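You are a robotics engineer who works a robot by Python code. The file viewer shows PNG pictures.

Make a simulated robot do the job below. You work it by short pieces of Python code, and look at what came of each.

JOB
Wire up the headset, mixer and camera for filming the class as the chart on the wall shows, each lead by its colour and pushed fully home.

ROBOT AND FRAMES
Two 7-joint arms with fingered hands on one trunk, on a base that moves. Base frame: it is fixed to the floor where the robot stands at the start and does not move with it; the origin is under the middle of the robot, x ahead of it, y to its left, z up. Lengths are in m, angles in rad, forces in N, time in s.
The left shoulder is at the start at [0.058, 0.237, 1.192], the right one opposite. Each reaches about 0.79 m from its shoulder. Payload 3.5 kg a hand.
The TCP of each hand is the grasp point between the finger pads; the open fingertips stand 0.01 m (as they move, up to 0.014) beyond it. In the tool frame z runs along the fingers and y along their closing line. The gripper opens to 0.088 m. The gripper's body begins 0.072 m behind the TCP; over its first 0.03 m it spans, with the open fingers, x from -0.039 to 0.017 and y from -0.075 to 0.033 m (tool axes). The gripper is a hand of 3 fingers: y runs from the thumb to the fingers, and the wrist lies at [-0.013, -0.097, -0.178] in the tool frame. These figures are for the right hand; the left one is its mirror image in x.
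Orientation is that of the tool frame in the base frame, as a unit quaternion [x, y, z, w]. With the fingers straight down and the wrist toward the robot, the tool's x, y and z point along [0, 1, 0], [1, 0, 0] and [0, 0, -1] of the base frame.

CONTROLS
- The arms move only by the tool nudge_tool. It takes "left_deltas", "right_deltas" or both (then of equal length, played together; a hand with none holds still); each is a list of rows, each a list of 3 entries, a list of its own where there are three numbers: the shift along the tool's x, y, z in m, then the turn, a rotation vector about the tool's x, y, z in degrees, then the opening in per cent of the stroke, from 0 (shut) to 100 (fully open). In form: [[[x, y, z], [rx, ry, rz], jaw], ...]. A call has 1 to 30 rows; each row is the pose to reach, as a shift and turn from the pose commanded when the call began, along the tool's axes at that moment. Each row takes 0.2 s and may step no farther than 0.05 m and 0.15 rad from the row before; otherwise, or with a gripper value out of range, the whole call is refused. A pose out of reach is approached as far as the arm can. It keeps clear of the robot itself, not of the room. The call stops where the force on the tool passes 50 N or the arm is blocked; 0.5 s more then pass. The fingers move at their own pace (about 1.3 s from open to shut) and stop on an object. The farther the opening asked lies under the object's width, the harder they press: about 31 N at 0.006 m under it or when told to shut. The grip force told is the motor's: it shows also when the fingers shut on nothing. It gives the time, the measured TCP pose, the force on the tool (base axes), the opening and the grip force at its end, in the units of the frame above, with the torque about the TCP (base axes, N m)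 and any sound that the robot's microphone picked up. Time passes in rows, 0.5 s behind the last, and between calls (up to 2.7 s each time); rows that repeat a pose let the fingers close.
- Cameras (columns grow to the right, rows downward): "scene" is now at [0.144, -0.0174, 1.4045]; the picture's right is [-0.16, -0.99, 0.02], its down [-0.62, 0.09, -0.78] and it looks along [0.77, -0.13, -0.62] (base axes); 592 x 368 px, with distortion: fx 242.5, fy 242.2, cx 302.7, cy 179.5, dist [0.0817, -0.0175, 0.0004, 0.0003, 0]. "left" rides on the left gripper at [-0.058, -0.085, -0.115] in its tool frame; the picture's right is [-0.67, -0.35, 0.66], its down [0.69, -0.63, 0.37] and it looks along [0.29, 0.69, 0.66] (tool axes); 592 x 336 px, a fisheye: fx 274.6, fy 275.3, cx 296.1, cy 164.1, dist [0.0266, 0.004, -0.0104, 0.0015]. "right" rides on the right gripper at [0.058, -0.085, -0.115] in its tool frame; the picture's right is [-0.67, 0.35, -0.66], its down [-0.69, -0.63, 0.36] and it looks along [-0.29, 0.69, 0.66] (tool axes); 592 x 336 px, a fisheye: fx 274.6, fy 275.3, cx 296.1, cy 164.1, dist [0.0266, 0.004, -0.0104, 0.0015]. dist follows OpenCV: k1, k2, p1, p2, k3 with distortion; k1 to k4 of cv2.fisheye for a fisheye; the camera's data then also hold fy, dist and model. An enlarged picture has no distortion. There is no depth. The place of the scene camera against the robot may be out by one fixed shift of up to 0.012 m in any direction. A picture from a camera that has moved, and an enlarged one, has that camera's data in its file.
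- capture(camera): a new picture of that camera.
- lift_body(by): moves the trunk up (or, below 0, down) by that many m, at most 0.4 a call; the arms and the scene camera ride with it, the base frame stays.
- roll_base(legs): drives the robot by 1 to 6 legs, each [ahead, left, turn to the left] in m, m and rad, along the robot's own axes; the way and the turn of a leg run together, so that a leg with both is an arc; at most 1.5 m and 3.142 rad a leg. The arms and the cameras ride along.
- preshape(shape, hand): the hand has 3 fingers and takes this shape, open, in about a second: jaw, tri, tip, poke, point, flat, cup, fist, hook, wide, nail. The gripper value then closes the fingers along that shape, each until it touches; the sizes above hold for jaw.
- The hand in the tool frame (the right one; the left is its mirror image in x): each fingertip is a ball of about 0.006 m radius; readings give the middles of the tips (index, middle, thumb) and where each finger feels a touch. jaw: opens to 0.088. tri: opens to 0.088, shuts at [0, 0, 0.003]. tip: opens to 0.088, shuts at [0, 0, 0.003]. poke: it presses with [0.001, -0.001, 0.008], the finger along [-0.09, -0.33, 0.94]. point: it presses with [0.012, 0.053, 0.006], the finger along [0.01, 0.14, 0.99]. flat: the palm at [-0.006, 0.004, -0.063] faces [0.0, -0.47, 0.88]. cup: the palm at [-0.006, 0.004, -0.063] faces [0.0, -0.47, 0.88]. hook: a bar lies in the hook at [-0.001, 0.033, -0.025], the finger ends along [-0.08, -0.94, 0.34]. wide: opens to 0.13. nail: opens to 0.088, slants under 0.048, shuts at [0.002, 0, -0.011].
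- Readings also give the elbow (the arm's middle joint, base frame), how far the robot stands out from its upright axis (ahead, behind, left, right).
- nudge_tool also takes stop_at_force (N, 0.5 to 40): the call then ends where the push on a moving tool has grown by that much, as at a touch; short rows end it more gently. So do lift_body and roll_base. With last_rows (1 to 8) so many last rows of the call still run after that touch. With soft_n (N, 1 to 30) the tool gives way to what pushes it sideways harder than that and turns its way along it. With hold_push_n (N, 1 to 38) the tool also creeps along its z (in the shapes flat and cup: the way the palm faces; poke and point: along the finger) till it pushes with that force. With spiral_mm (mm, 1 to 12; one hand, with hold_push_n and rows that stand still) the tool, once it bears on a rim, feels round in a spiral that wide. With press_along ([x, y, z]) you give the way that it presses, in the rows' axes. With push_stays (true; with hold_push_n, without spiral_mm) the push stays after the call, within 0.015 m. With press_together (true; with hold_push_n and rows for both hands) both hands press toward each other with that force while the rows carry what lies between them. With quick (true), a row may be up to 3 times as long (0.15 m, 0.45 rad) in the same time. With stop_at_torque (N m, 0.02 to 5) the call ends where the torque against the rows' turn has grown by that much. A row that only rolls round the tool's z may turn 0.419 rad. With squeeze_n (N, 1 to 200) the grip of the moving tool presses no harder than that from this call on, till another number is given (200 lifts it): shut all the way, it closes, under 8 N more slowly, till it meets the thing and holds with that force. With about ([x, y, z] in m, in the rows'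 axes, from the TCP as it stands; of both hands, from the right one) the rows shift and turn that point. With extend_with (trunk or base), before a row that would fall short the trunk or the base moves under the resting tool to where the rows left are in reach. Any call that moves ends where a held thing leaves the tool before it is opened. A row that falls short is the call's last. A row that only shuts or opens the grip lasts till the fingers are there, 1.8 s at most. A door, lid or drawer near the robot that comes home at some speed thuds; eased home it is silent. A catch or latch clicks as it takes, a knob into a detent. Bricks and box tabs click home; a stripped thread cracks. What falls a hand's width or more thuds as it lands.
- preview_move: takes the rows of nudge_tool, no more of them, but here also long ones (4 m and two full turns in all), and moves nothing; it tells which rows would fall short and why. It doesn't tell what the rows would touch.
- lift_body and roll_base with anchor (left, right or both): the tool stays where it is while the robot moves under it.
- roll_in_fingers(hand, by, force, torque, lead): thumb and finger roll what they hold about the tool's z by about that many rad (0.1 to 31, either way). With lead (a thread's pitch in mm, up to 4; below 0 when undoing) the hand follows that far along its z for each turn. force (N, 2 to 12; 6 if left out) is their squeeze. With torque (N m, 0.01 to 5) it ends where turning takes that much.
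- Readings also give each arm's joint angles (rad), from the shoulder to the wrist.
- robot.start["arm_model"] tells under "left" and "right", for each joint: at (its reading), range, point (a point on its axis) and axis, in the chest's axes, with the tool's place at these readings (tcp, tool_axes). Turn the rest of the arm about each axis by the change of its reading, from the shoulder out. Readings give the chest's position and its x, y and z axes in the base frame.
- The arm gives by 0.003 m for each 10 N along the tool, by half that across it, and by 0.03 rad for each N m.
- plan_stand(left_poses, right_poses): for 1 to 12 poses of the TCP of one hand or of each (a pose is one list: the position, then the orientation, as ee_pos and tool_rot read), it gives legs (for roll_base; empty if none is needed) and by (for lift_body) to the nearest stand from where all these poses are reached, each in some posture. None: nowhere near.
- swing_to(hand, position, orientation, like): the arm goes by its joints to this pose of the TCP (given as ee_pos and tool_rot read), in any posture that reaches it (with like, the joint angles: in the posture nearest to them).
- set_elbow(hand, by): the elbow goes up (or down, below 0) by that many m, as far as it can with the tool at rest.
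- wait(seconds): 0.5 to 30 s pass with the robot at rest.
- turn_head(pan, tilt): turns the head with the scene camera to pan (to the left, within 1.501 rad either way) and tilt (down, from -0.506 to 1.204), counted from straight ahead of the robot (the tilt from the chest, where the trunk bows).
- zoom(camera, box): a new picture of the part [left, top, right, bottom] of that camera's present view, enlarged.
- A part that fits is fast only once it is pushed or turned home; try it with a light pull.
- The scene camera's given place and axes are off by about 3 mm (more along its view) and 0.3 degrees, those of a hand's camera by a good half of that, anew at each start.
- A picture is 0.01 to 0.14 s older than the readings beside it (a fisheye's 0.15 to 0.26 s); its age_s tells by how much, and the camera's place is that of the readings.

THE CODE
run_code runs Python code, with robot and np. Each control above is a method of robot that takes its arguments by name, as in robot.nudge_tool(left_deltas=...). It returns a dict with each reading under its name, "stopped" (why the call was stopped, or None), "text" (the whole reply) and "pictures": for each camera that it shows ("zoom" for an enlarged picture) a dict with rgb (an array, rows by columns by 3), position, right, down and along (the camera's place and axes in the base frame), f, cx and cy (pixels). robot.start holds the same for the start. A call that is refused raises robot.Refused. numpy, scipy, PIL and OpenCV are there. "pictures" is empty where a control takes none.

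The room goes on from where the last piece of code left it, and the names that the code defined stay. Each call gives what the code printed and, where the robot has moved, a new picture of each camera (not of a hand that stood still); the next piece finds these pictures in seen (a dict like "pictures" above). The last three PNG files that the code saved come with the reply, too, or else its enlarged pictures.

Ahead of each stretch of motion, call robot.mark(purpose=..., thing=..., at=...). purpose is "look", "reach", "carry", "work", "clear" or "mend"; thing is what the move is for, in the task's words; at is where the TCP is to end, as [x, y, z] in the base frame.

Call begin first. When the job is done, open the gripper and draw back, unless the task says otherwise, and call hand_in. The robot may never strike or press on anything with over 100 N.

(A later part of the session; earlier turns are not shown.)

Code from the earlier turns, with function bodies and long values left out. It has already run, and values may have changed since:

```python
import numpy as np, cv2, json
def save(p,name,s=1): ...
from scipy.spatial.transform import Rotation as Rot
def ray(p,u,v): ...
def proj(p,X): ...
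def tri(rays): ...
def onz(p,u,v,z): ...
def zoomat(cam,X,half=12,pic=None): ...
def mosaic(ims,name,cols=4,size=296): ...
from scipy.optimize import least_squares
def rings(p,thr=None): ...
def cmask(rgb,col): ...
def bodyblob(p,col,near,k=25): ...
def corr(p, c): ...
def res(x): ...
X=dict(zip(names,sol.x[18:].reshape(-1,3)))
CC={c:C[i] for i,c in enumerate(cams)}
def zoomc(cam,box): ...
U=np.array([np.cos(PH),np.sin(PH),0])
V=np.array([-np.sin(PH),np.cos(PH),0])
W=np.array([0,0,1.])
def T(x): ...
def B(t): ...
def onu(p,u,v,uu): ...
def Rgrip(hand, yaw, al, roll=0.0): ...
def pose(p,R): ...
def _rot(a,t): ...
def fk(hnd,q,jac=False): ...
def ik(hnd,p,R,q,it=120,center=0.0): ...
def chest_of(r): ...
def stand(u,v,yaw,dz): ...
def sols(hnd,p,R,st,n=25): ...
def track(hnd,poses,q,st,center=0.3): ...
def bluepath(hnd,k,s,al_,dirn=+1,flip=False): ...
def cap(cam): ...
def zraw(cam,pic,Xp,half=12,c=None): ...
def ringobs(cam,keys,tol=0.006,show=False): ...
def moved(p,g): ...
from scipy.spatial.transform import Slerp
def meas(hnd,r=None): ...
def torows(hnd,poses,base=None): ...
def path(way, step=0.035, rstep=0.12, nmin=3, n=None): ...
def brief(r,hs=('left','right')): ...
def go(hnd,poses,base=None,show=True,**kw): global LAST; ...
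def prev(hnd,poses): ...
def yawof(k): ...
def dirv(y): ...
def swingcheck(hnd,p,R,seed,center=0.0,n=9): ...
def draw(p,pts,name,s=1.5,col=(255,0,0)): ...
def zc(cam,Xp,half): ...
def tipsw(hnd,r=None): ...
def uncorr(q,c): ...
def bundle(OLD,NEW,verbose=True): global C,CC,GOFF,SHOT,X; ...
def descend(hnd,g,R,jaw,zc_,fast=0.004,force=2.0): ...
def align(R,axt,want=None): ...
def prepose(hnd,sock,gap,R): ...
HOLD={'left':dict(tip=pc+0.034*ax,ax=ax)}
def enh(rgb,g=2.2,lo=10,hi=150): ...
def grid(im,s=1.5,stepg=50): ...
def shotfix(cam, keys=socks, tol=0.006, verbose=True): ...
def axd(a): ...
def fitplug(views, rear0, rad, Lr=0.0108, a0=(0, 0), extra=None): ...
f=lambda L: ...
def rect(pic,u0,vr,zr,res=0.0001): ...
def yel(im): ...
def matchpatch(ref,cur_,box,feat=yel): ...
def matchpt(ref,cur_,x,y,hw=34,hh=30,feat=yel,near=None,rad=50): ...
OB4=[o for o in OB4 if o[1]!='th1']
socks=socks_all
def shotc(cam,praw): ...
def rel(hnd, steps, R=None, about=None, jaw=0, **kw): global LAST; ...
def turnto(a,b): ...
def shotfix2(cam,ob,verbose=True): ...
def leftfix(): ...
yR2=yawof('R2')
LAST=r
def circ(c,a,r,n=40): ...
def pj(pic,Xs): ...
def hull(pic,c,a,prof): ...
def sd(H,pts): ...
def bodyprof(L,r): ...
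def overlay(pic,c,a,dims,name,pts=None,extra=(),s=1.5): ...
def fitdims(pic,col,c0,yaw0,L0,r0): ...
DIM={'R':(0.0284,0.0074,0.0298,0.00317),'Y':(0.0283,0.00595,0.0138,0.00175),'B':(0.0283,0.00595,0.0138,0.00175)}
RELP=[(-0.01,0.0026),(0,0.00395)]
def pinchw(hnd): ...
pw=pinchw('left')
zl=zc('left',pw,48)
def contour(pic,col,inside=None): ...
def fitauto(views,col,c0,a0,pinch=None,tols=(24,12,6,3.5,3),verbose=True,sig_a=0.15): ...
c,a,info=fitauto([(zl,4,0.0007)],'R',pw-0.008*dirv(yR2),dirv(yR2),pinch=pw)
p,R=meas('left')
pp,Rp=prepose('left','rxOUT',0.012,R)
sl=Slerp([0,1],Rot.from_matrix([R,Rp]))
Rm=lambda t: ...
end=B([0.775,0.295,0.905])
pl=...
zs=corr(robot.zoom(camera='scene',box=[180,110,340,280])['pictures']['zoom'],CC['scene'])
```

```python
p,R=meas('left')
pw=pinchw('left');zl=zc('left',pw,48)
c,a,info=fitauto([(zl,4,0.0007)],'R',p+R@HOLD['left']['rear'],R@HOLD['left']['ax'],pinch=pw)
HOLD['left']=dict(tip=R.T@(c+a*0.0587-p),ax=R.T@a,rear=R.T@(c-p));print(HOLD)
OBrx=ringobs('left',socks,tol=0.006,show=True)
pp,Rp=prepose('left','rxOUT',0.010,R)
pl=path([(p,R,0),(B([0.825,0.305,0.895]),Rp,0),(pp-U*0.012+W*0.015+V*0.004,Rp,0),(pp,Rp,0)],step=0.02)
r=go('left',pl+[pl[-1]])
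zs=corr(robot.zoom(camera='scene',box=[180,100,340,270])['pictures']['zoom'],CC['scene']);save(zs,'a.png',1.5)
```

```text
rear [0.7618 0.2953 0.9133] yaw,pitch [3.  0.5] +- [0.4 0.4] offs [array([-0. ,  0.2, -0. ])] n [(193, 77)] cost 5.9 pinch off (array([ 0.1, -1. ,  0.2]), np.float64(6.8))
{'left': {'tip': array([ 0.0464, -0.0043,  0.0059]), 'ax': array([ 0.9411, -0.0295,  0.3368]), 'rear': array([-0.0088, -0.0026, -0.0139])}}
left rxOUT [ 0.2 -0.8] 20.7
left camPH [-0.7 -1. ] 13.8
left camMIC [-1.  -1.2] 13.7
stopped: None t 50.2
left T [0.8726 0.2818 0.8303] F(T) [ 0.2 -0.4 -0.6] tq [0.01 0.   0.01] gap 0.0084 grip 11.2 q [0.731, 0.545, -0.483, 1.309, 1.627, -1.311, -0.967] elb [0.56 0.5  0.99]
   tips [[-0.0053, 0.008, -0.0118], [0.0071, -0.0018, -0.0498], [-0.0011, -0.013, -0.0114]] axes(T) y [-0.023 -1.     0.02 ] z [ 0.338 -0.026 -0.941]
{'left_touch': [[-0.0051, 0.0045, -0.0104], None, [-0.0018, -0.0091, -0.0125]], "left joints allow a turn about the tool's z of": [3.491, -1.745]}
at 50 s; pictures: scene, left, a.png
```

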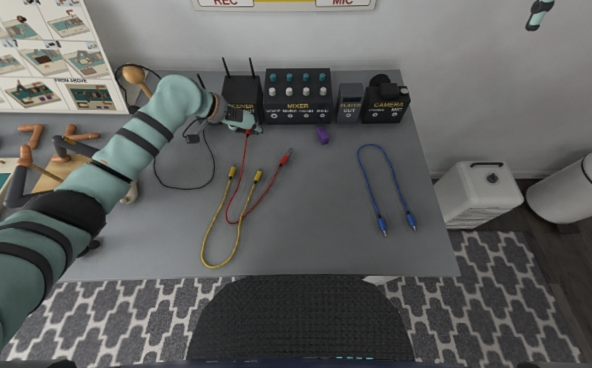

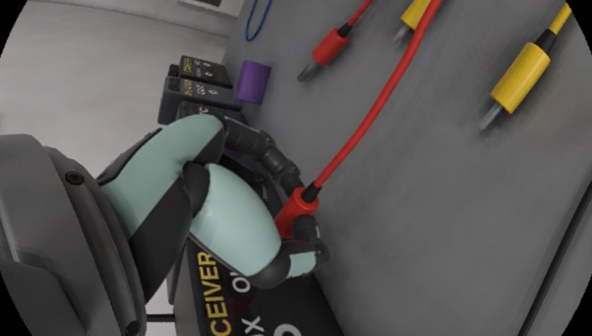

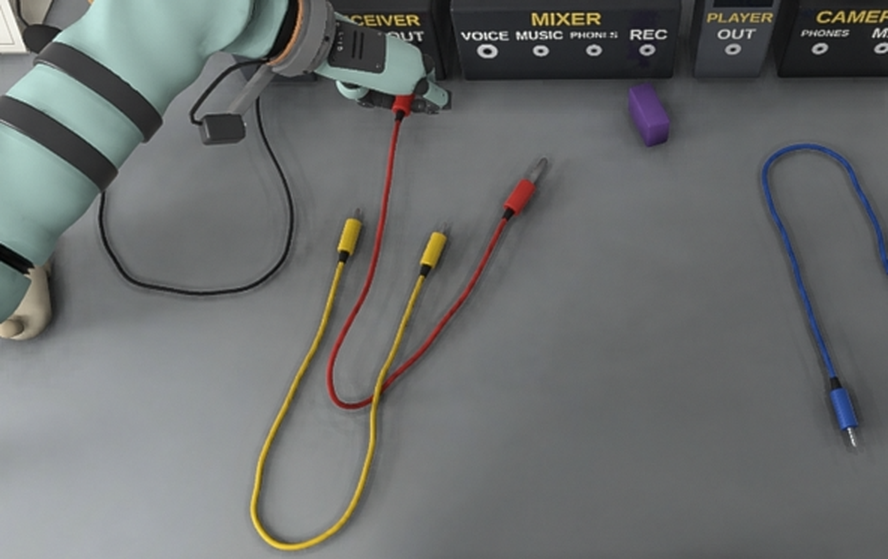

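```python
REF={o[1]:corr(o[2],shotc('scene',o[2])) for o in OB4 if o[0]=='scene' and o[1] in socks}
def lum(im): return cv2.GaussianBlur(im[...,:2].astype(np.float32).mean(2),(0,0),1.5)
RES=0.00015
def faceobs(cam,keys,verbose=True,half=55):
    out=[];pic=cap(cam)
    for k in keys:
        t=T(X[k]);vr=(t[1]-0.036,t[1]+0.036);zr=(0.826,0.885)
        ref=rect(REF[k],t[0],vr,zr,RES);lr=lum(ref)
        z=zraw(cam,pic,B([t[0],t[1],0.853]),half)
        if z is None: continue
        zc_=corr(z,CC[cam]);cu=rect(zc_,t[0],vr,zr,RES);lc=lum(cu);hw=30;sr=24
        for y in range(hw+sr,lr.shape[0]-hw-sr,30):
            for x in range(hw+sr,lr.shape[1]-hw-sr,40):
                tp=lr[y-hw:y+hw+1,x-hw:x+hw+1]
                if tp.std()<45 or tp.min()<3: continue
                gx,gy=np.gradient(tp);ev=np.linalg.eigvalsh([[(gx*gx).mean(),(gx*gy).mean()],[(gx*gy).mean(),(gy*gy).mean()]])
                if ev[0]<0.2*ev[1]: continue
                m=cv2.matchTemplate(lc[y-hw-sr:y+hw+sr+1,x-hw-sr:x+hw+sr+1],tp,cv2.TM_CCOEFF_NORMED);_,mx,_,loc=cv2.minMaxLoc(m)
                if mx>0.95 and 0<min(loc) and max(loc)<2*sr:
                    P3=B([t[0],vr[1]-x*RES,zr[1]-y*RES]);Pm=B([t[0],vr[1]-(x+loc[0]-sr)*RES,zr[1]-(y+loc[1]-sr)*RES])
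                    out.append((P3,z,proj(zc_,Pm),T(Pm-P3)[1:]*1000))
    if verbose and out: print(cam,'face ties',len(out),'median shift (v,z) mm',np.median([o[3] for o in out],axis=0).round(1),np.std([o[3] for o in out],axis=0).round(1))
    return out
def fixcam(cam,keys=(),verbose=True):
    ob=[(X[k],z,uv,0.0003) for _,k,z,uv in ringobs(cam,socks,tol=0.005)];nr=len(ob)
    fo=faceobs(cam,keys,verbose) if keys else []
    ob+=[(a,b,c,0.0003*max(1,np.sqrt(len(fo)/3))) for a,b,c,_ in fo]
    def res(c):
        r=[]
        for P3,z,uv,sg in ob:
            o,d=ray(corr(z,CC[cam]+c),*uv);r+=list(np.cross(P3-o,d)/sg)
        return np.r_[r,c[:3]/0.0012,c[3:]/0.002]
    s=least_squares(res,np.zeros(6),x_scale=0.001,loss='soft_l1')
    if verbose: print(cam,'rings',nr,'fix',(s.x*1000).round(1),'cost',round(s.cost,1))
    return CC[cam]+s.x
def measure(hnd,col,sock,keys,draw_=True,scene=True):
    p,R=meas(hnd);pw=pinchw(hnd);L,r_,Lp,rp=DIM[col]
    ch=fixcam(hnd,keys);zh=corr(zraw(hnd,cap(hnd),pw+U*0.003,48),ch)
    c0,a0=p+R@HOLD[hnd]['rear'],R@HOLD[hnd]['ax']
    c,a,info=fitauto([(zh,4,0.0004)],col,c0,a0,pinch=pw)
    if scene:
        cs=fixcam('scene');zs=corr(zraw('scene',cap('scene'),pw,9),cs)
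        try:
            c2,a2,info2=fitauto([(zh,4,0.0004),(zs,3,0.0004)],col,c,a,pinch=pw,tols=(8,5,3.5,3))
            c,a,info=c2,a2,info2
        except Exception as e: print('scene fit failed',e);scene=False
    tip=c+a*(L+Lp);print('tip->socket mm (u,v,z)',(T(X[sock]-tip)*1000).round(1))
    HOLD[hnd]=dict(tip=R.T@(tip-p),ax=R.T@a,rear=R.T@(c-p))
    if draw_:
        overlay(zh,c+info[0][1],a,DIM[col],'a.png',info[0][0],[X[sock]],s=1.3)
        if scene: overlay(zs,c+info[1][1],a,DIM[col],'b.png',info[1][0],[X[sock]],s=1.3)
    return c,a,tip
c,a,tip=measure('left','R','rxOUT',['rxOUT','rxAUX'])
```

```text
left face ties 21 median shift (v,z) mm [0.4 0.6] [0.1 0.1]
left rings 3 fix [-0.1  0.   1.6 -1.   0.3 -0.2] cost 1.2
rear [0.8598 0.2844 0.839 ] yaw,pitch [-9.6 -2.1] +- [0.3 0.3] offs [array([-0. , -0.1, -0.1])] n [(219, 85)] cost 7.0 pinch off (array([0.2, 1. , 1.1]), np.float64(5.6))
scene rings 7 fix [ 0.1 -0.4  0.4  0.6 -0.1  0.3] cost 0.3
rear [0.8599 0.2845 0.839 ] yaw,pitch [-9.5 -2. ] +- [0.2 0.3] offs [array([-0. , -0.2, -0.1]), array([0. , 0.1, 0.1])] n [(219, 85), (70, 44)] cost 12.1 pinch off (array([0.2, 0.9, 1. ]), np.float64(5.6))
tip->socket mm (u,v,z) [9.  8.6 2.1]
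at 50 s; pictures: a.png, b.png
```

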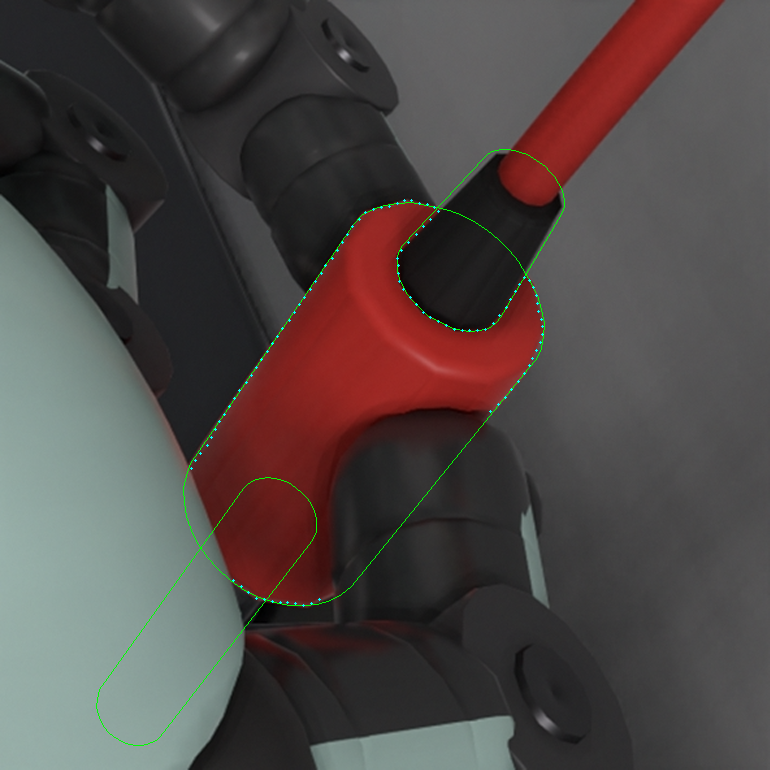

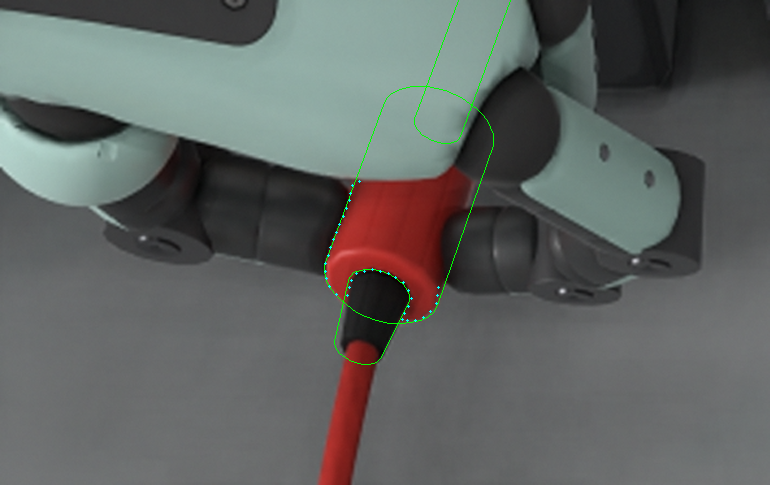

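```python
def lineup(hnd,c,a,tip,sock,gap,n=3,hold=1,**kw):
    p,R=meas(hnd);w_=turnto(a,U);d_=X[sock]-gap*U-tip
    ts=list(np.linspace(0,1,n+1)[1:])+[1]*hold
    return rel(hnd,[(d_*t,w_*t) for t in ts],about=tip-p,**kw)
r=lineup('left',c,a,tip,'rxOUT',0.004,n=4,hold=2)
c,a,tip=measure('left','R','rxOUT',['rxOUT','rxAUX'])
```

```text
stopped: None t 51.7
left T [0.8755 0.2846 0.8292] F(T) [-0.6  0.2  0.1] tq [ 0.01 -0.02 -0.03] gap 0.0084 grip 11.3 q [0.681, 0.55, -0.483, 1.405, 1.436, -1.199, -0.799] elb [0.54 0.5  0.98]
   tips [[-0.0053, 0.008, -0.0118], [0.0071, -0.0018, -0.0498], [-0.0018, -0.0119, -0.0121]] axes(T) y [ 0.138 -0.99   0.018] z [ 0.371  0.034 -0.928]
{'left_mean force': [0.1, -0.21, 0.17], 'left_touch': [[-0.0054, 0.0055, -0.0109], None, [-0.0021, -0.0084, -0.0121]], 'right_mean force': [-0.04, -0.3, -0.26], "left joints allow a turn about the tool's z of": [3.665, -1.396]}
left face ties 46 median shift (v,z) mm [ 0.6 -0.3] [0.2 0.2]
left rings 6 fix [-0.8  0.1  1.1  0.   0.2  0.6] cost 1.6
rear [0.8599 0.2862 0.8404] yaw,pitch [5. 2.] +- [0.4 0.4] offs [array([-0. ,  0.1,  0.2])] n [(167, 81)] cost 15.8 pinch off (array([ 0.2, -1.7, -2.2]), np.float64(7.5))
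scene rings 7 fix [ 0.1 -0.4  0.4  0.6 -0.1  0.4] cost 0.3
rear [0.8619 0.284  0.8384] yaw,pitch [8.1 5. ] +- [0.5 0.5] offs [array([0. , 0.1, 0.1]), array([-0. , -0.2, -0.1])] n [(189, 26), (63, 45)] cost 16.5 pinch off (array([-0. ,  0.3, -0.5]), np.float64(5.9))
tip->socket mm (u,v,z) [ 7.  -8.8 -4.5]
at 52 s; pictures: scene, left, a.png, b.png
```

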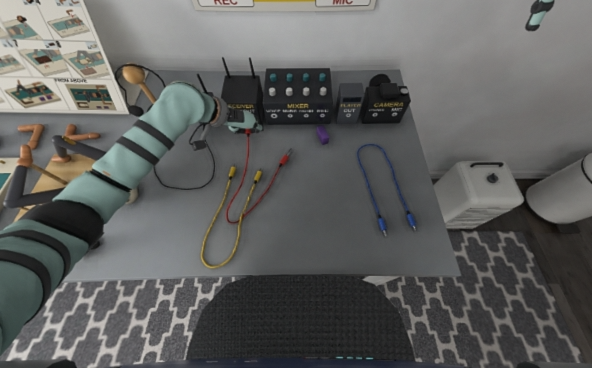

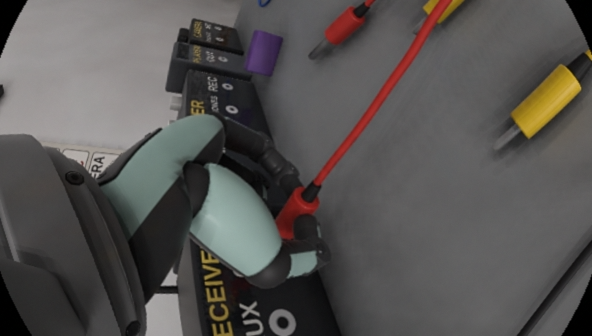

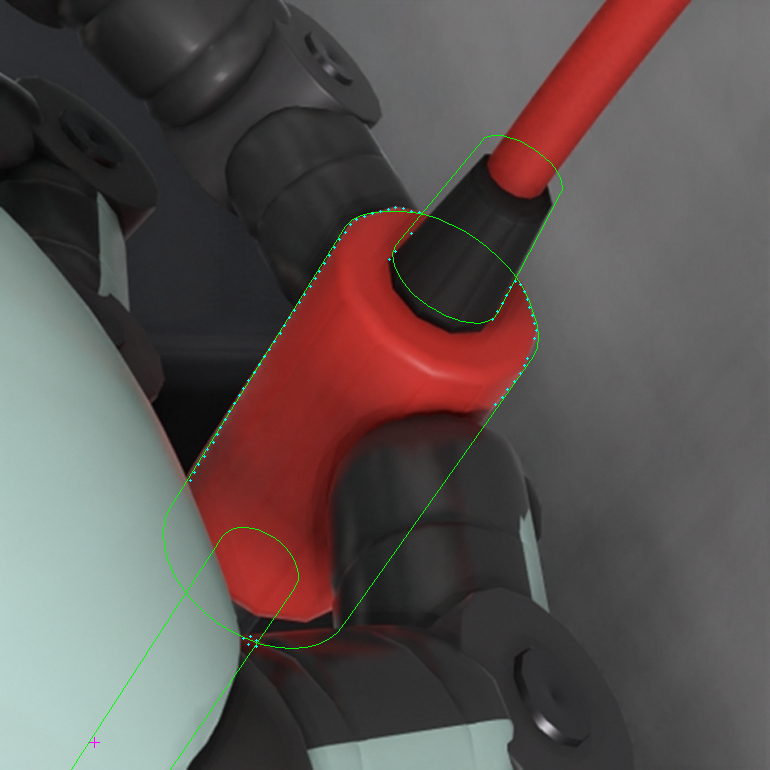

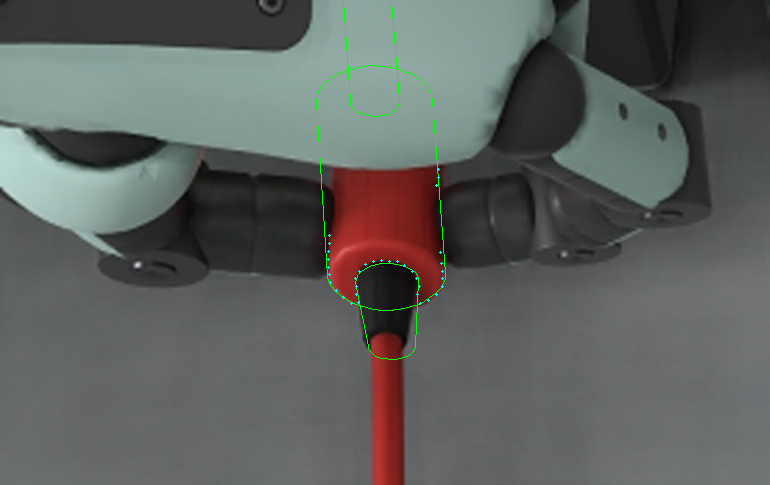

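```python
def contour(pic,col,inside=None):
    r_,g_,b_=[pic['rgb'][...,i].astype(np.float32) for i in range(3)]
    s={'R':r_-np.maximum(g_,b_),'Y':np.minimum(r_,g_)-b_,'B':b_-r_}[col];s=cv2.GaussianBlur(s,(0,0),0.8)
    m=(s>0.45*np.percentile(s[s>25],50)).astype(np.uint8)
    m=cv2.morphologyEx(m,cv2.MORPH_OPEN,np.ones((3,3),np.uint8))
    if inside is not None:
        n,lab=cv2.connectedComponents(m);cand=[]
        for i in range(1,n):
            ys,xs=np.nonzero(lab==i)
            if len(xs)>60 and (sd(inside,np.c_[xs,ys][::7].astype(float))<0).mean()>0.45: cand.append((len(xs),i))
        big=max(cand)[0];m=np.isin(lab,[i for n_,i in cand if n_>0.08*big]).astype(np.uint8)
    cs,_=cv2.findContours(m,cv2.RETR_LIST,cv2.CHAIN_APPROX_NONE)
    q=np.vstack([c[:,0,:] for c in cs if len(c)>20]).astype(float);H,Wd=m.shape
    return q[(q[:,0]>1)&(q[:,0]<Wd-2)&(q[:,1]>1)&(q[:,1]<H-2)]
p,R=meas('left');HOLD['left']['ax']=R.T@U;HOLD['left']['rear']=R.T@(pinchw('left')-0.006*U-p)
c,a,tip=measure('left','R','rxOUT',['rxOUT','rxAUX'])
```

```text
left face ties 46 median shift (v,z) mm [ 0.6 -0.3] [0.2 0.2]
left rings 6 fix [-0.8  0.1  1.1  0.   0.2  0.6] cost 1.6
rear [0.8627 0.2841 0.8383] yaw,pitch [1.8 0.1] +- [0.3 0.3] offs [array([ 0. , -0.1, -0. ])] n [(226, 84)] cost 6.6 pinch off (array([-0. ,  0.9,  0.1]), np.float64(5.0))
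scene rings 7 fix [ 0.1 -0.4  0.4  0.6 -0.1  0.4] cost 0.3
rear [0.8625 0.2841 0.8381] yaw,pitch [2.  0.2] +- [0.2 0.3] offs [array([ 0.2, -0.2,  0.1]), array([-0.2,  0.1, -0.1])] n [(226, 84), (77, 44)] cost 16.5 pinch off (array([-0. ,  0.8,  0.3]), np.float64(5.2))
tip->socket mm (u,v,z) [ 5.6 -2.7  0.7]
at 52 s; pictures: a.png, b.png
```

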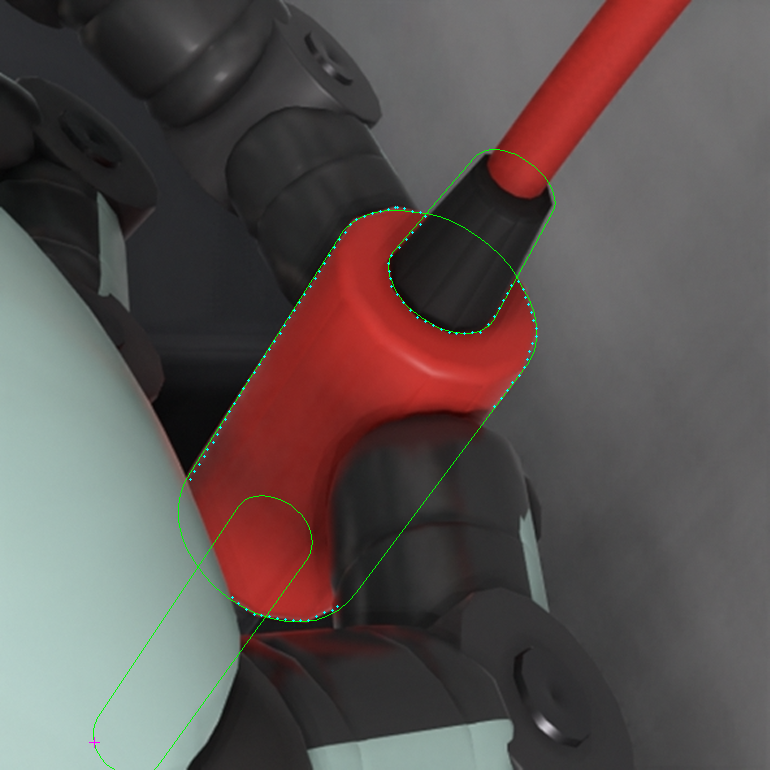

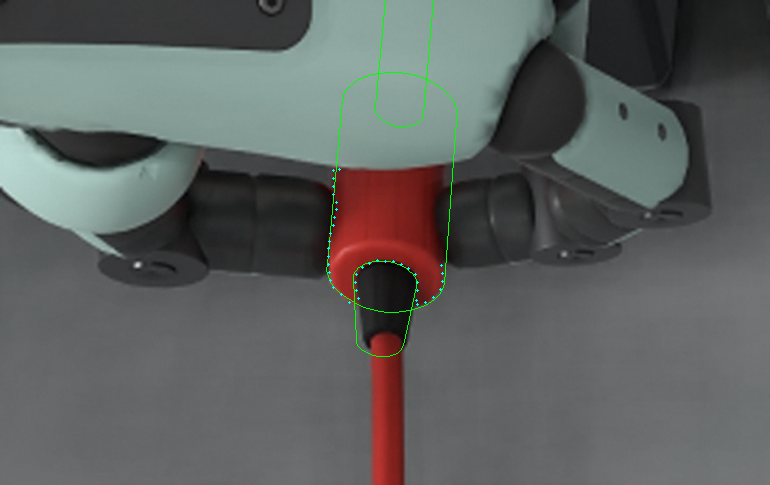

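```python
def feed(hnd,c,a,tip,sock,depth,force,step=0.0012,gap=0.003):
    p,R=meas(hnd);w_=turnto(a,U);d_=X[sock]-tip;du=d_@U;dl=d_-du*U;adv=max(0,du-gap)
    steps=[(dl*0.5+adv*0.4*U,w_*0.5),(dl+adv*0.8*U,w_),(dl+adv*U,w_)]
    n=min(27,int(np.ceil((du-adv+depth)/step)))
    steps+=[(dl+(adv+step*i)*U,w_) for i in range(1,n+1)]
    return rel(hnd,steps,about=tip-p,stop_at_force=force)
robot.mark(purpose='work',thing='the red lead plug into the receiver OUT socket',at=(meas('left')[0]+0.036*U).tolist())
r=feed('left',c,a,tip,'rxOUT',0.024,4.5)
c,a,tip=measure('left','R','rxOUT',['rxOUT','rxAUX'])
```

```text
stopped: stopped in row 10 (left hand): the force on the tool changed by as much as was asked; the commanded pose now lies on the row's line, as far along as the tool got t 54.2
left T [0.8837 0.2831 0.8293] F(T) [ 0.3  0.3 -0.6] tq [ 0.01  0.01 -0.03] gap 0.0085 grip 21.2 q [0.71, 0.538, -0.483, 1.346, 1.478, -1.21, -0.862] elb [0.55 0.49 0.98]
   tips [[-0.0035, 0.0079, -0.0111], [0.0071, -0.0018, -0.0498], [-0.0046, -0.0127, -0.0114]] axes(T) y [ 0.104 -0.994  0.016] z [ 0.374  0.024 -0.927]
{'left_touch': [[-0.0023, 0.0046, -0.0101], None, [-0.0033, -0.009, -0.0121]], "left joints allow a turn about the tool's z of": [3.665, -1.571], 'stopped in row 10 (left hand)': "the force on the tool changed by as much as was asked; the commanded pose now lies on the row's line, as far along as the tool got"}
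left face ties 41 median shift (v,z) mm [2.1 0.5] [0.1 0.2]
left rings 6 fix [-0.3 -1.1  1.7  1.   0.6  1. ] cost 2.4
rear [0.8701 0.2809 0.837 ] yaw,pitch [ 9.8 -0.7] +- [0.4 0.4] offs [array([ 0. , -0.2, -0.1])] n [(183, 75)] cost 7.6 pinch off (array([-0.4,  2.7,  1.6]), np.float64(7.2))
scene rings 7 fix [ 0.1 -0.4  0.4  0.6 -0.2  0.3] cost 0.3
rear [0.8696 0.2815 0.8375] yaw,pitch [11.3  0.1] +- [0.4 0.4] offs [array([ 0. , -0.3, -0.1]), array([-0. ,  0.1,  0. ])] n [(176, 75), (67, 47)] cost 10.9 pinch off (array([-0.4,  1.8,  1. ]), np.float64(7.7))
tip->socket mm (u,v,z) [-0.4 -9.5  1.4]
at 54 s; pictures: scene, left, a.png, b.png
```

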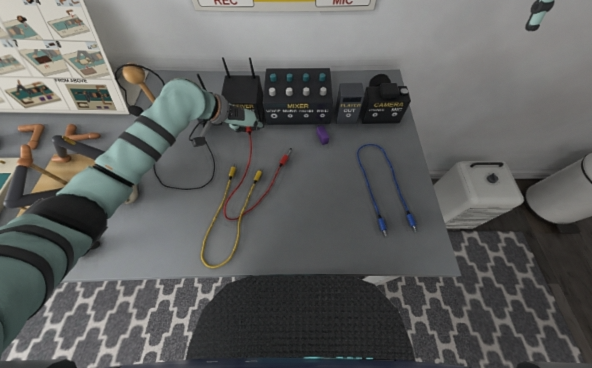

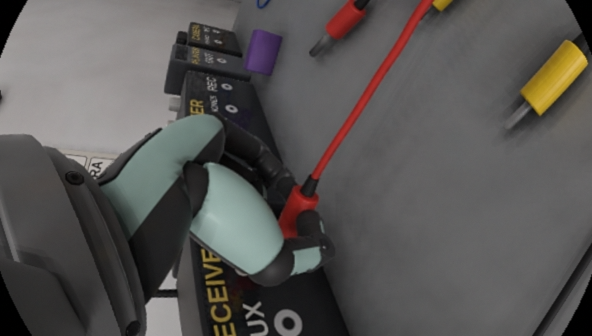

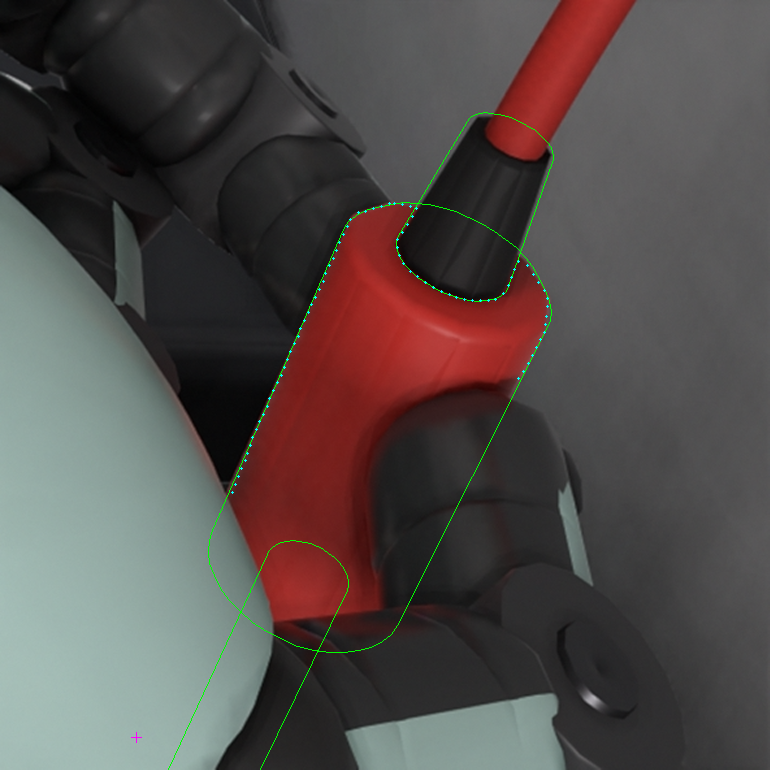

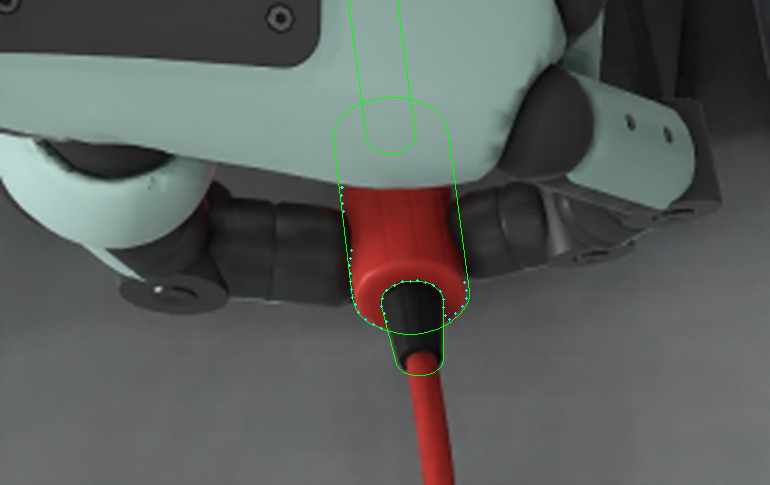

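```python
p,R=meas('left');w_=turnto(a,U);d_=X['rxOUT']-0.0025*U-tip
robot.mark(purpose='mend',thing='the red lead plug at the receiver OUT socket',at=(p-0.003*U).tolist())
back=-0.003*U
r=rel('left',[(back,0*w_)]+[(back+(d_-back)*t,w_*t) for t in (0.3,0.65,0.9,1,1)],about=tip-p)
c,a,tip=measure('left','R','rxOUT',['rxOUT','rxAUX'])
```

```text
stopped: None t 55.9
left T [0.8809 0.2817 0.8313] F(T) [-1.1  0.4 -0.6] tq [-0.01 -0.01  0.01] gap 0.0083 grip 11.4 q [0.763, 0.536, -0.482, 1.244, 1.684, -1.333, -1.084] elb [0.57 0.49 0.99]
   tips [[-0.0048, 0.0081, -0.0096], [0.0071, -0.0018, -0.0498], [-0.0028, -0.0139, -0.0122]] axes(T) y [-0.097 -0.995  0.014] z [ 0.362 -0.048 -0.931]
{'left_touch': [[-0.005, 0.0049, -0.0113], None, [-0.0028, -0.0097, -0.0115]], "left joints allow a turn about the tool's z of": [3.316, -1.745]}
left face ties 13 median shift (v,z) mm [ 1.  -1.3] [0.1 0.1]
left rings 3 fix [-1.7 -0.4  0.7 -0.1  0.4  0.6] cost 1.5
rear [0.8664 0.2853 0.8399] yaw,pitch [-8.1 -1.8] +- [0.3 0.3] offs [array([-0. , -0. , -0.1])] n [(227, 83)] cost 9.1 pinch off (array([0.1, 0.7, 0.8]), np.float64(7.0))
scene rings 7 fix [ 0.1 -0.4  0.4  0.6 -0.2  0.3] cost 0.3
rear [0.8664 0.2855 0.84  ] yaw,pitch [-8.1 -1.8] +- [0.3 0.3] offs [array([-0. , -0.2, -0.1]), array([0. , 0.1, 0.1])] n [(227, 83), (68, 45)] cost 12.5 pinch off (array([0.1, 0.5, 0.7]), np.float64(7.0))
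tip->socket mm (u,v,z) [2.3 6.3 0.9]
at 56 s; pictures: scene, left, a.png, b.png
```

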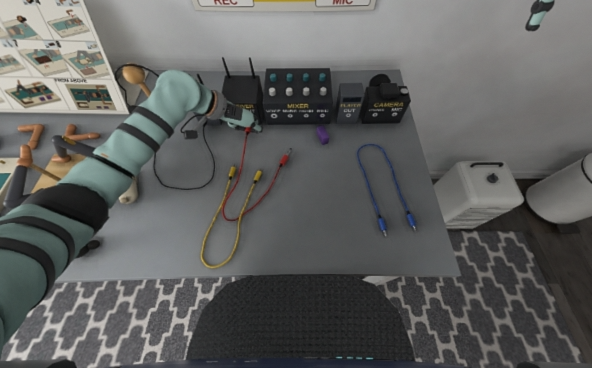

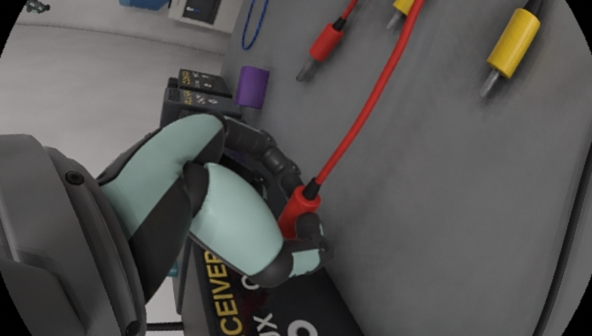

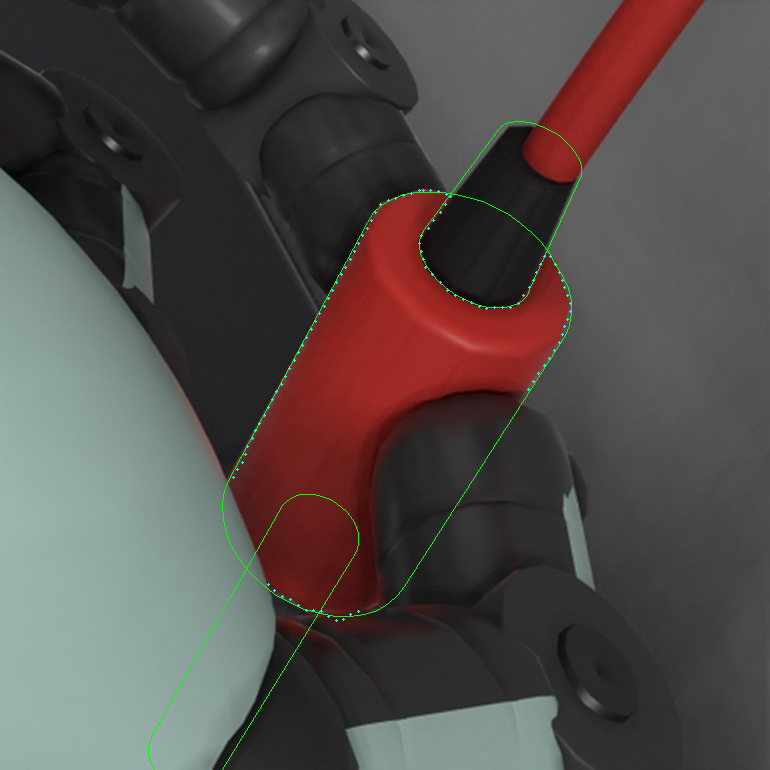

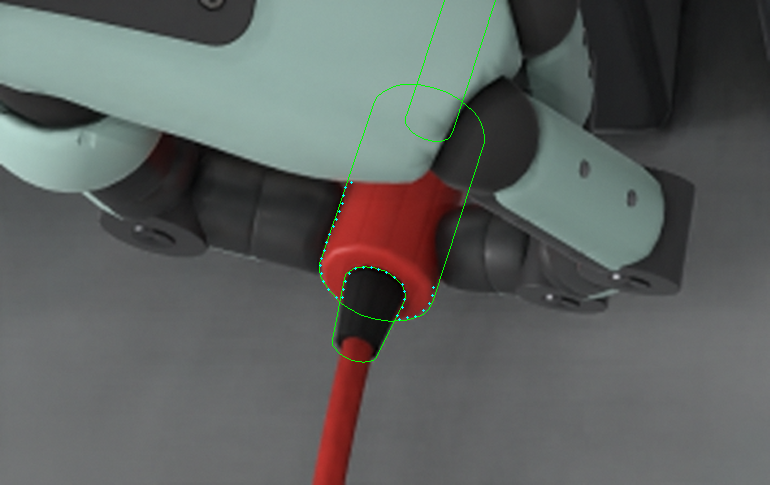

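```python
r=lineup('left',c,a,tip,'rxOUT',0.002,n=4,hold=3,squeeze_n=10)
c,a,tip=measure('left','R','rxOUT',['rxOUT','rxAUX'])
```

```text
stopped: None t 57.7
left T [0.8809 0.282  0.8315] F(T) [ 0.3  0.4 -0.7] tq [-0.01  0.03 -0.01] gap 0.0095 grip 4.6 q [0.707, 0.546, -0.485, 1.356, 1.515, -1.216, -0.925] elb [0.55 0.5  0.99]
   tips [[-0.0032, 0.0091, -0.011], [0.0076, -0.003, -0.0482], [-0.0032, -0.0139, -0.0111]] axes(T) y [ 0.05  -0.999  0.017] z [ 0.395  0.004 -0.919]
{'left_mean force': [-0.09, 0.41, -0.22], 'left_touch': [[-0.003, 0.0044, -0.0106], None, [-0.0033, -0.0097, -0.0112]], 'right_mean force': [0.07, -0.33, -0.19], "left joints allow a turn about the tool's z of": [4.363, -1.571]}
left face ties 39 median shift (v,z) mm [2.4 0.4] [0.1 0.2]
left rings 4 fix [-0.5 -1.   2.6 -0.1  0.2  0.2] cost 2.3
rear [0.8671 0.2821 0.8385] yaw,pitch [5.6 1.6] +- [0.4 0.4] offs [array([ 0. , -0.1, -0.1])] n [(196, 78)] cost 5.9 pinch off (array([-0.2,  1.6,  1.5]), np.float64(6.8))
scene rings 7 fix [ 0.1 -0.4  0.4  0.6 -0.1  0.4] cost 0.3
rear [0.867  0.2824 0.8387] yaw,pitch [5.7 1.6] +- [0.3 0.3] offs [array([-0.1, -0.3, -0.2]), array([0.1, 0.2, 0.1])] n [(196, 78), (68, 45)] cost 10.9 pinch off (array([-0.2,  1.3,  1.3]), np.float64(6.8))
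tip->socket mm (u,v,z) [ 1.3 -4.7 -1.3]
at 58 s; pictures: scene, left, a.png, b.png
```

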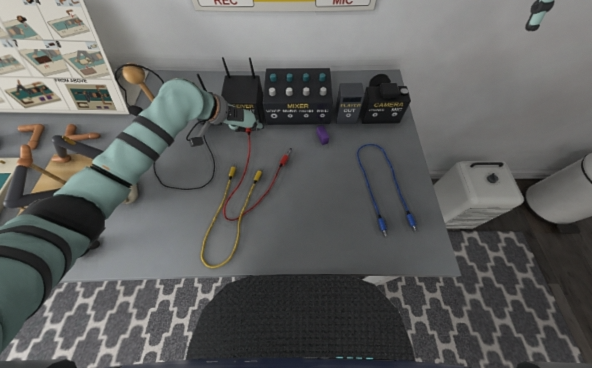

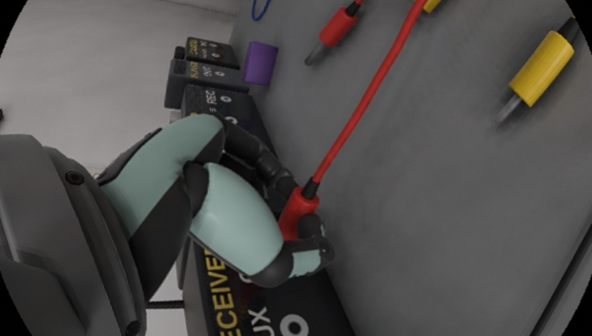

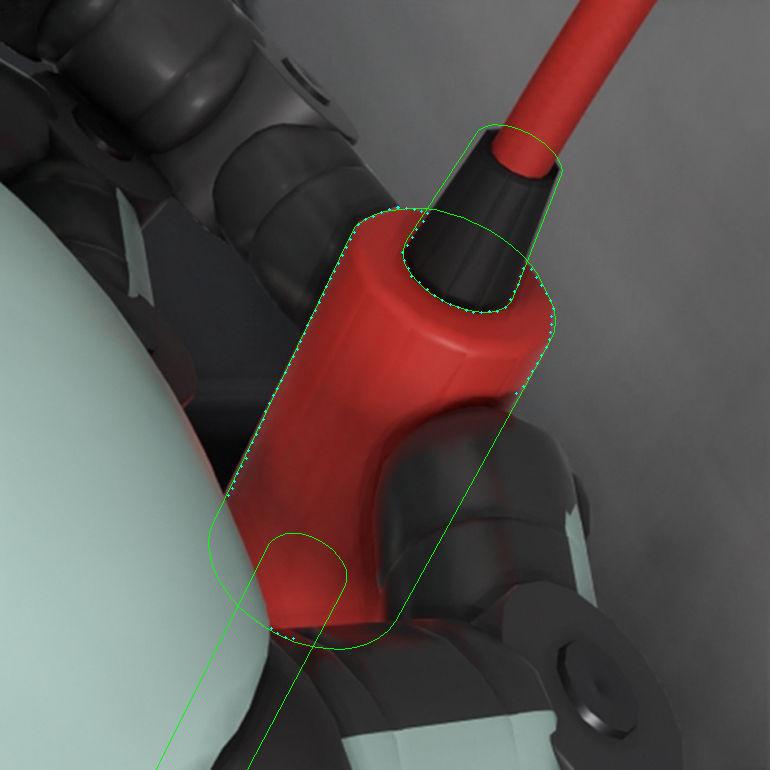

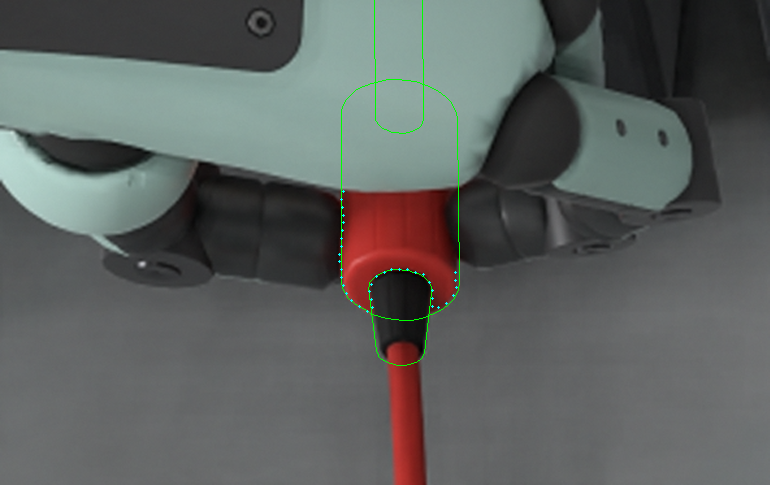

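```python
for i in range(2):
    r=robot.wait(seconds=0.5);LAST=r;print(r['left_grasp_force'],r['left_fingertips'],r['left_touch'])
    c,a,tip=measure('left','R','rxOUT',['rxOUT','rxAUX'],draw_=False)
```

```text
4.7 [[-0.0032, 0.0091, -0.011], [0.0076, -0.003, -0.0482], [-0.0032, -0.0139, -0.0111]] [[-0.0023, 0.0046, -0.0106], None, [-0.0026, -0.0109, -0.0108]]
left face ties 39 median shift (v,z) mm [1.8 0. ] [0.1 0.2]
left rings 5 fix [-0.8 -0.7  2.1  0.2  0.2  0.4] cost 2.5
rear [0.867  0.2827 0.839 ] yaw,pitch [5.6 1.5] +- [0.4 0.4] offs [array([ 0. , -0.1, -0.1])] n [(197, 78)] cost 5.7 pinch off (array([-0.2,  1.7,  1.1]), np.float64(7.6))
scene rings 7 fix [ 0.1 -0.4  0.4  0.6 -0.1  0.3] cost 0.3
rear [0.8671 0.2827 0.839 ] yaw,pitch [5.7 1.6] +- [0.3 0.3] offs [array([ 0. , -0.2, -0.1]), array([0. , 0.1, 0. ])] n [(196, 78), (70, 45)] cost 10.1 pinch off (array([-0.2,  1.6,  1.1]), np.float64(7.6))
tip->socket mm (u,v,z) [ 1.3 -5.  -1.6]
4.1 [[-0.0032, 0.0091, -0.011], [0.0064, -0.0026, -0.0459], [-0.0017, -0.0138, -0.0103]] [[-0.0026, 0.005, -0.0105], None, [-0.0017, -0.0098, -0.0114]]
left face ties 39 median shift (v,z) mm [1.8 0. ] [0.1 0.2]
left rings 4 fix [-0.8 -0.8  1.9 -0.1  0.2  0.4] cost 1.8
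rear [0.8669 0.2838 0.8395] yaw,pitch [3.3 3.2] +- [0.4 0.4] offs [array([ 0. , -0. , -0.1])] n [(198, 79)] cost 6.0 pinch off (array([-0. ,  0.1,  0.8]), np.float64(7.8))
scene rings 7 fix [ 0.1 -0.4  0.4  0.6 -0.1  0.3] cost 0.3
rear [0.8672 0.2835 0.8393] yaw,pitch [3.3 3.3] +- [0.3 0.3] offs [array([-0.1,  0.2, -0.1]), array([ 0.1, -0.2,  0. ])] n [(199, 78), (62, 45)] cost 10.8 pinch off (array([-0.1,  0.4,  0.9]), np.float64(7.5))
tip->socket mm (u,v,z) [ 1.1 -3.4 -3.7]
at 59 s; pictures: scene, 606_zoom.png, 607_zoom.png, 609_zoom.png
```

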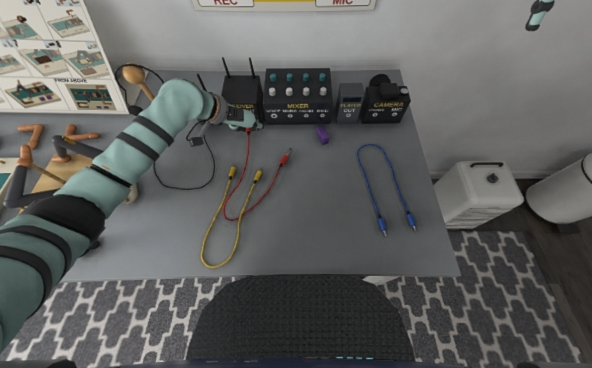

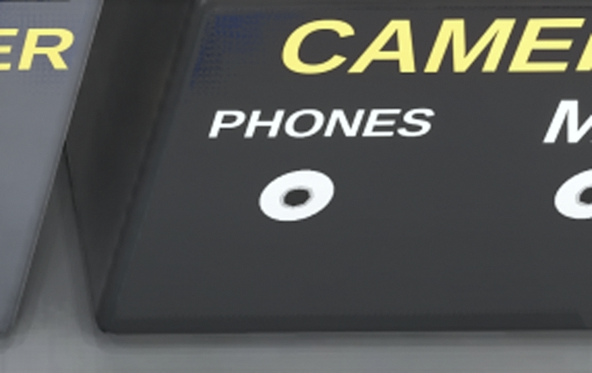

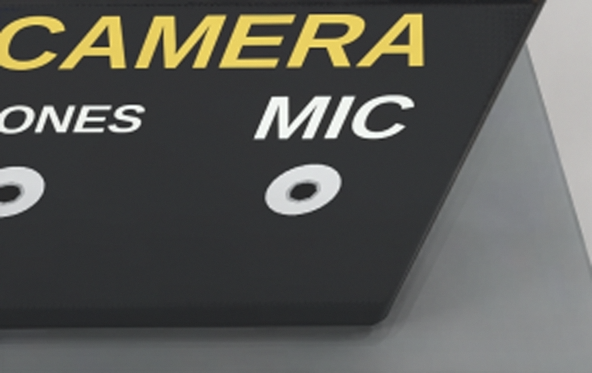

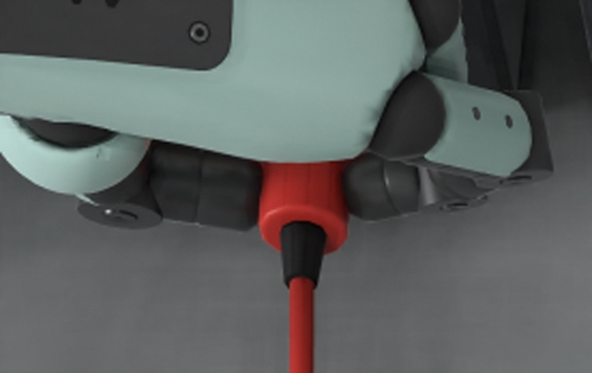

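```python
def enter(hnd,c,a,tip,sock,depth=0.005,force=2.5,gain=1.0):
    p,R=meas(hnd);w_=turnto(a,U)*gain;d_=X[sock]-tip;du=d_@U;dl=d_-du*U
    steps=[(dl*0.7,w_*0.7),(dl+max(0,du-0.0015)*U,w_)]
    s=max(0,du-0.0015)
    while s<du+depth-1e-4:
        s+=0.0015;steps.append((dl+s*U,w_))
    return rel(hnd,steps,about=tip-p,stop_at_force=force)
robot.mark(purpose='work',thing='the red lead plug into the receiver OUT socket',at=(meas('left')[0]+0.031*U).tolist())
r=enter('left',c,a,tip,'rxOUT')
c,a,tip=measure('left','R','rxOUT',['rxOUT','rxAUX'])
```

```text
stopped: None t 60.3
left T [0.8843 0.2813 0.8298] F(T) [ 0.9  0.7 -0.8] tq [0.01 0.   0.03] gap 0.0098 grip 4.8 q [0.768, 0.532, -0.494, 1.251, 1.625, -1.295, -0.981] elb [0.57 0.49 1.  ]
   tips [[-0.0032, 0.0091, -0.011], [0.0064, -0.0026, -0.0459], [-0.0017, -0.0138, -0.0103]] axes(T) y [-0.007 -1.     0.014] z [ 0.341 -0.016 -0.94 ]
{'left_touch': [[-0.0033, 0.0046, -0.0108], None, [-0.0016, -0.0093, -0.0115]], "left joints allow a turn about the tool's z of": [3.491, -1.745]}
left face ties 35 median shift (v,z) mm [1.9 0.7] [0.1 0.2]
left rings 5 fix [-0.2 -0.7  2.2  1.2  1.1  1.5] cost 3.0
rear [0.8712 0.2839 0.8395] yaw,pitch [ 0.3 -0.3] +- [0.4 0.4] offs [array([0., 0., 0.])] n [(179, 79)] cost 7.1 pinch off (array([ 0. , -0.1, -0.1]), np.float64(7.0))
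scene rings 7 fix [ 0.1 -0.4  0.4  0.5 -0.1  0.3] cost 0.3
rear [0.8718 0.2835 0.8396] yaw,pitch [ 0.1 -0.4] +- [0.3 0.4] offs [array([-0.4,  0.2, -0.2]), array([ 0.4, -0.2,  0.2])] n [(181, 79), (76, 47)] cost 14.3 pinch off (array([-0. ,  0.3, -0.1]), np.float64(6.4))
tip->socket mm (u,v,z) [-3.8 -0.2 -0.1]
at 60 s; pictures: scene, left, a.png, b.png
```

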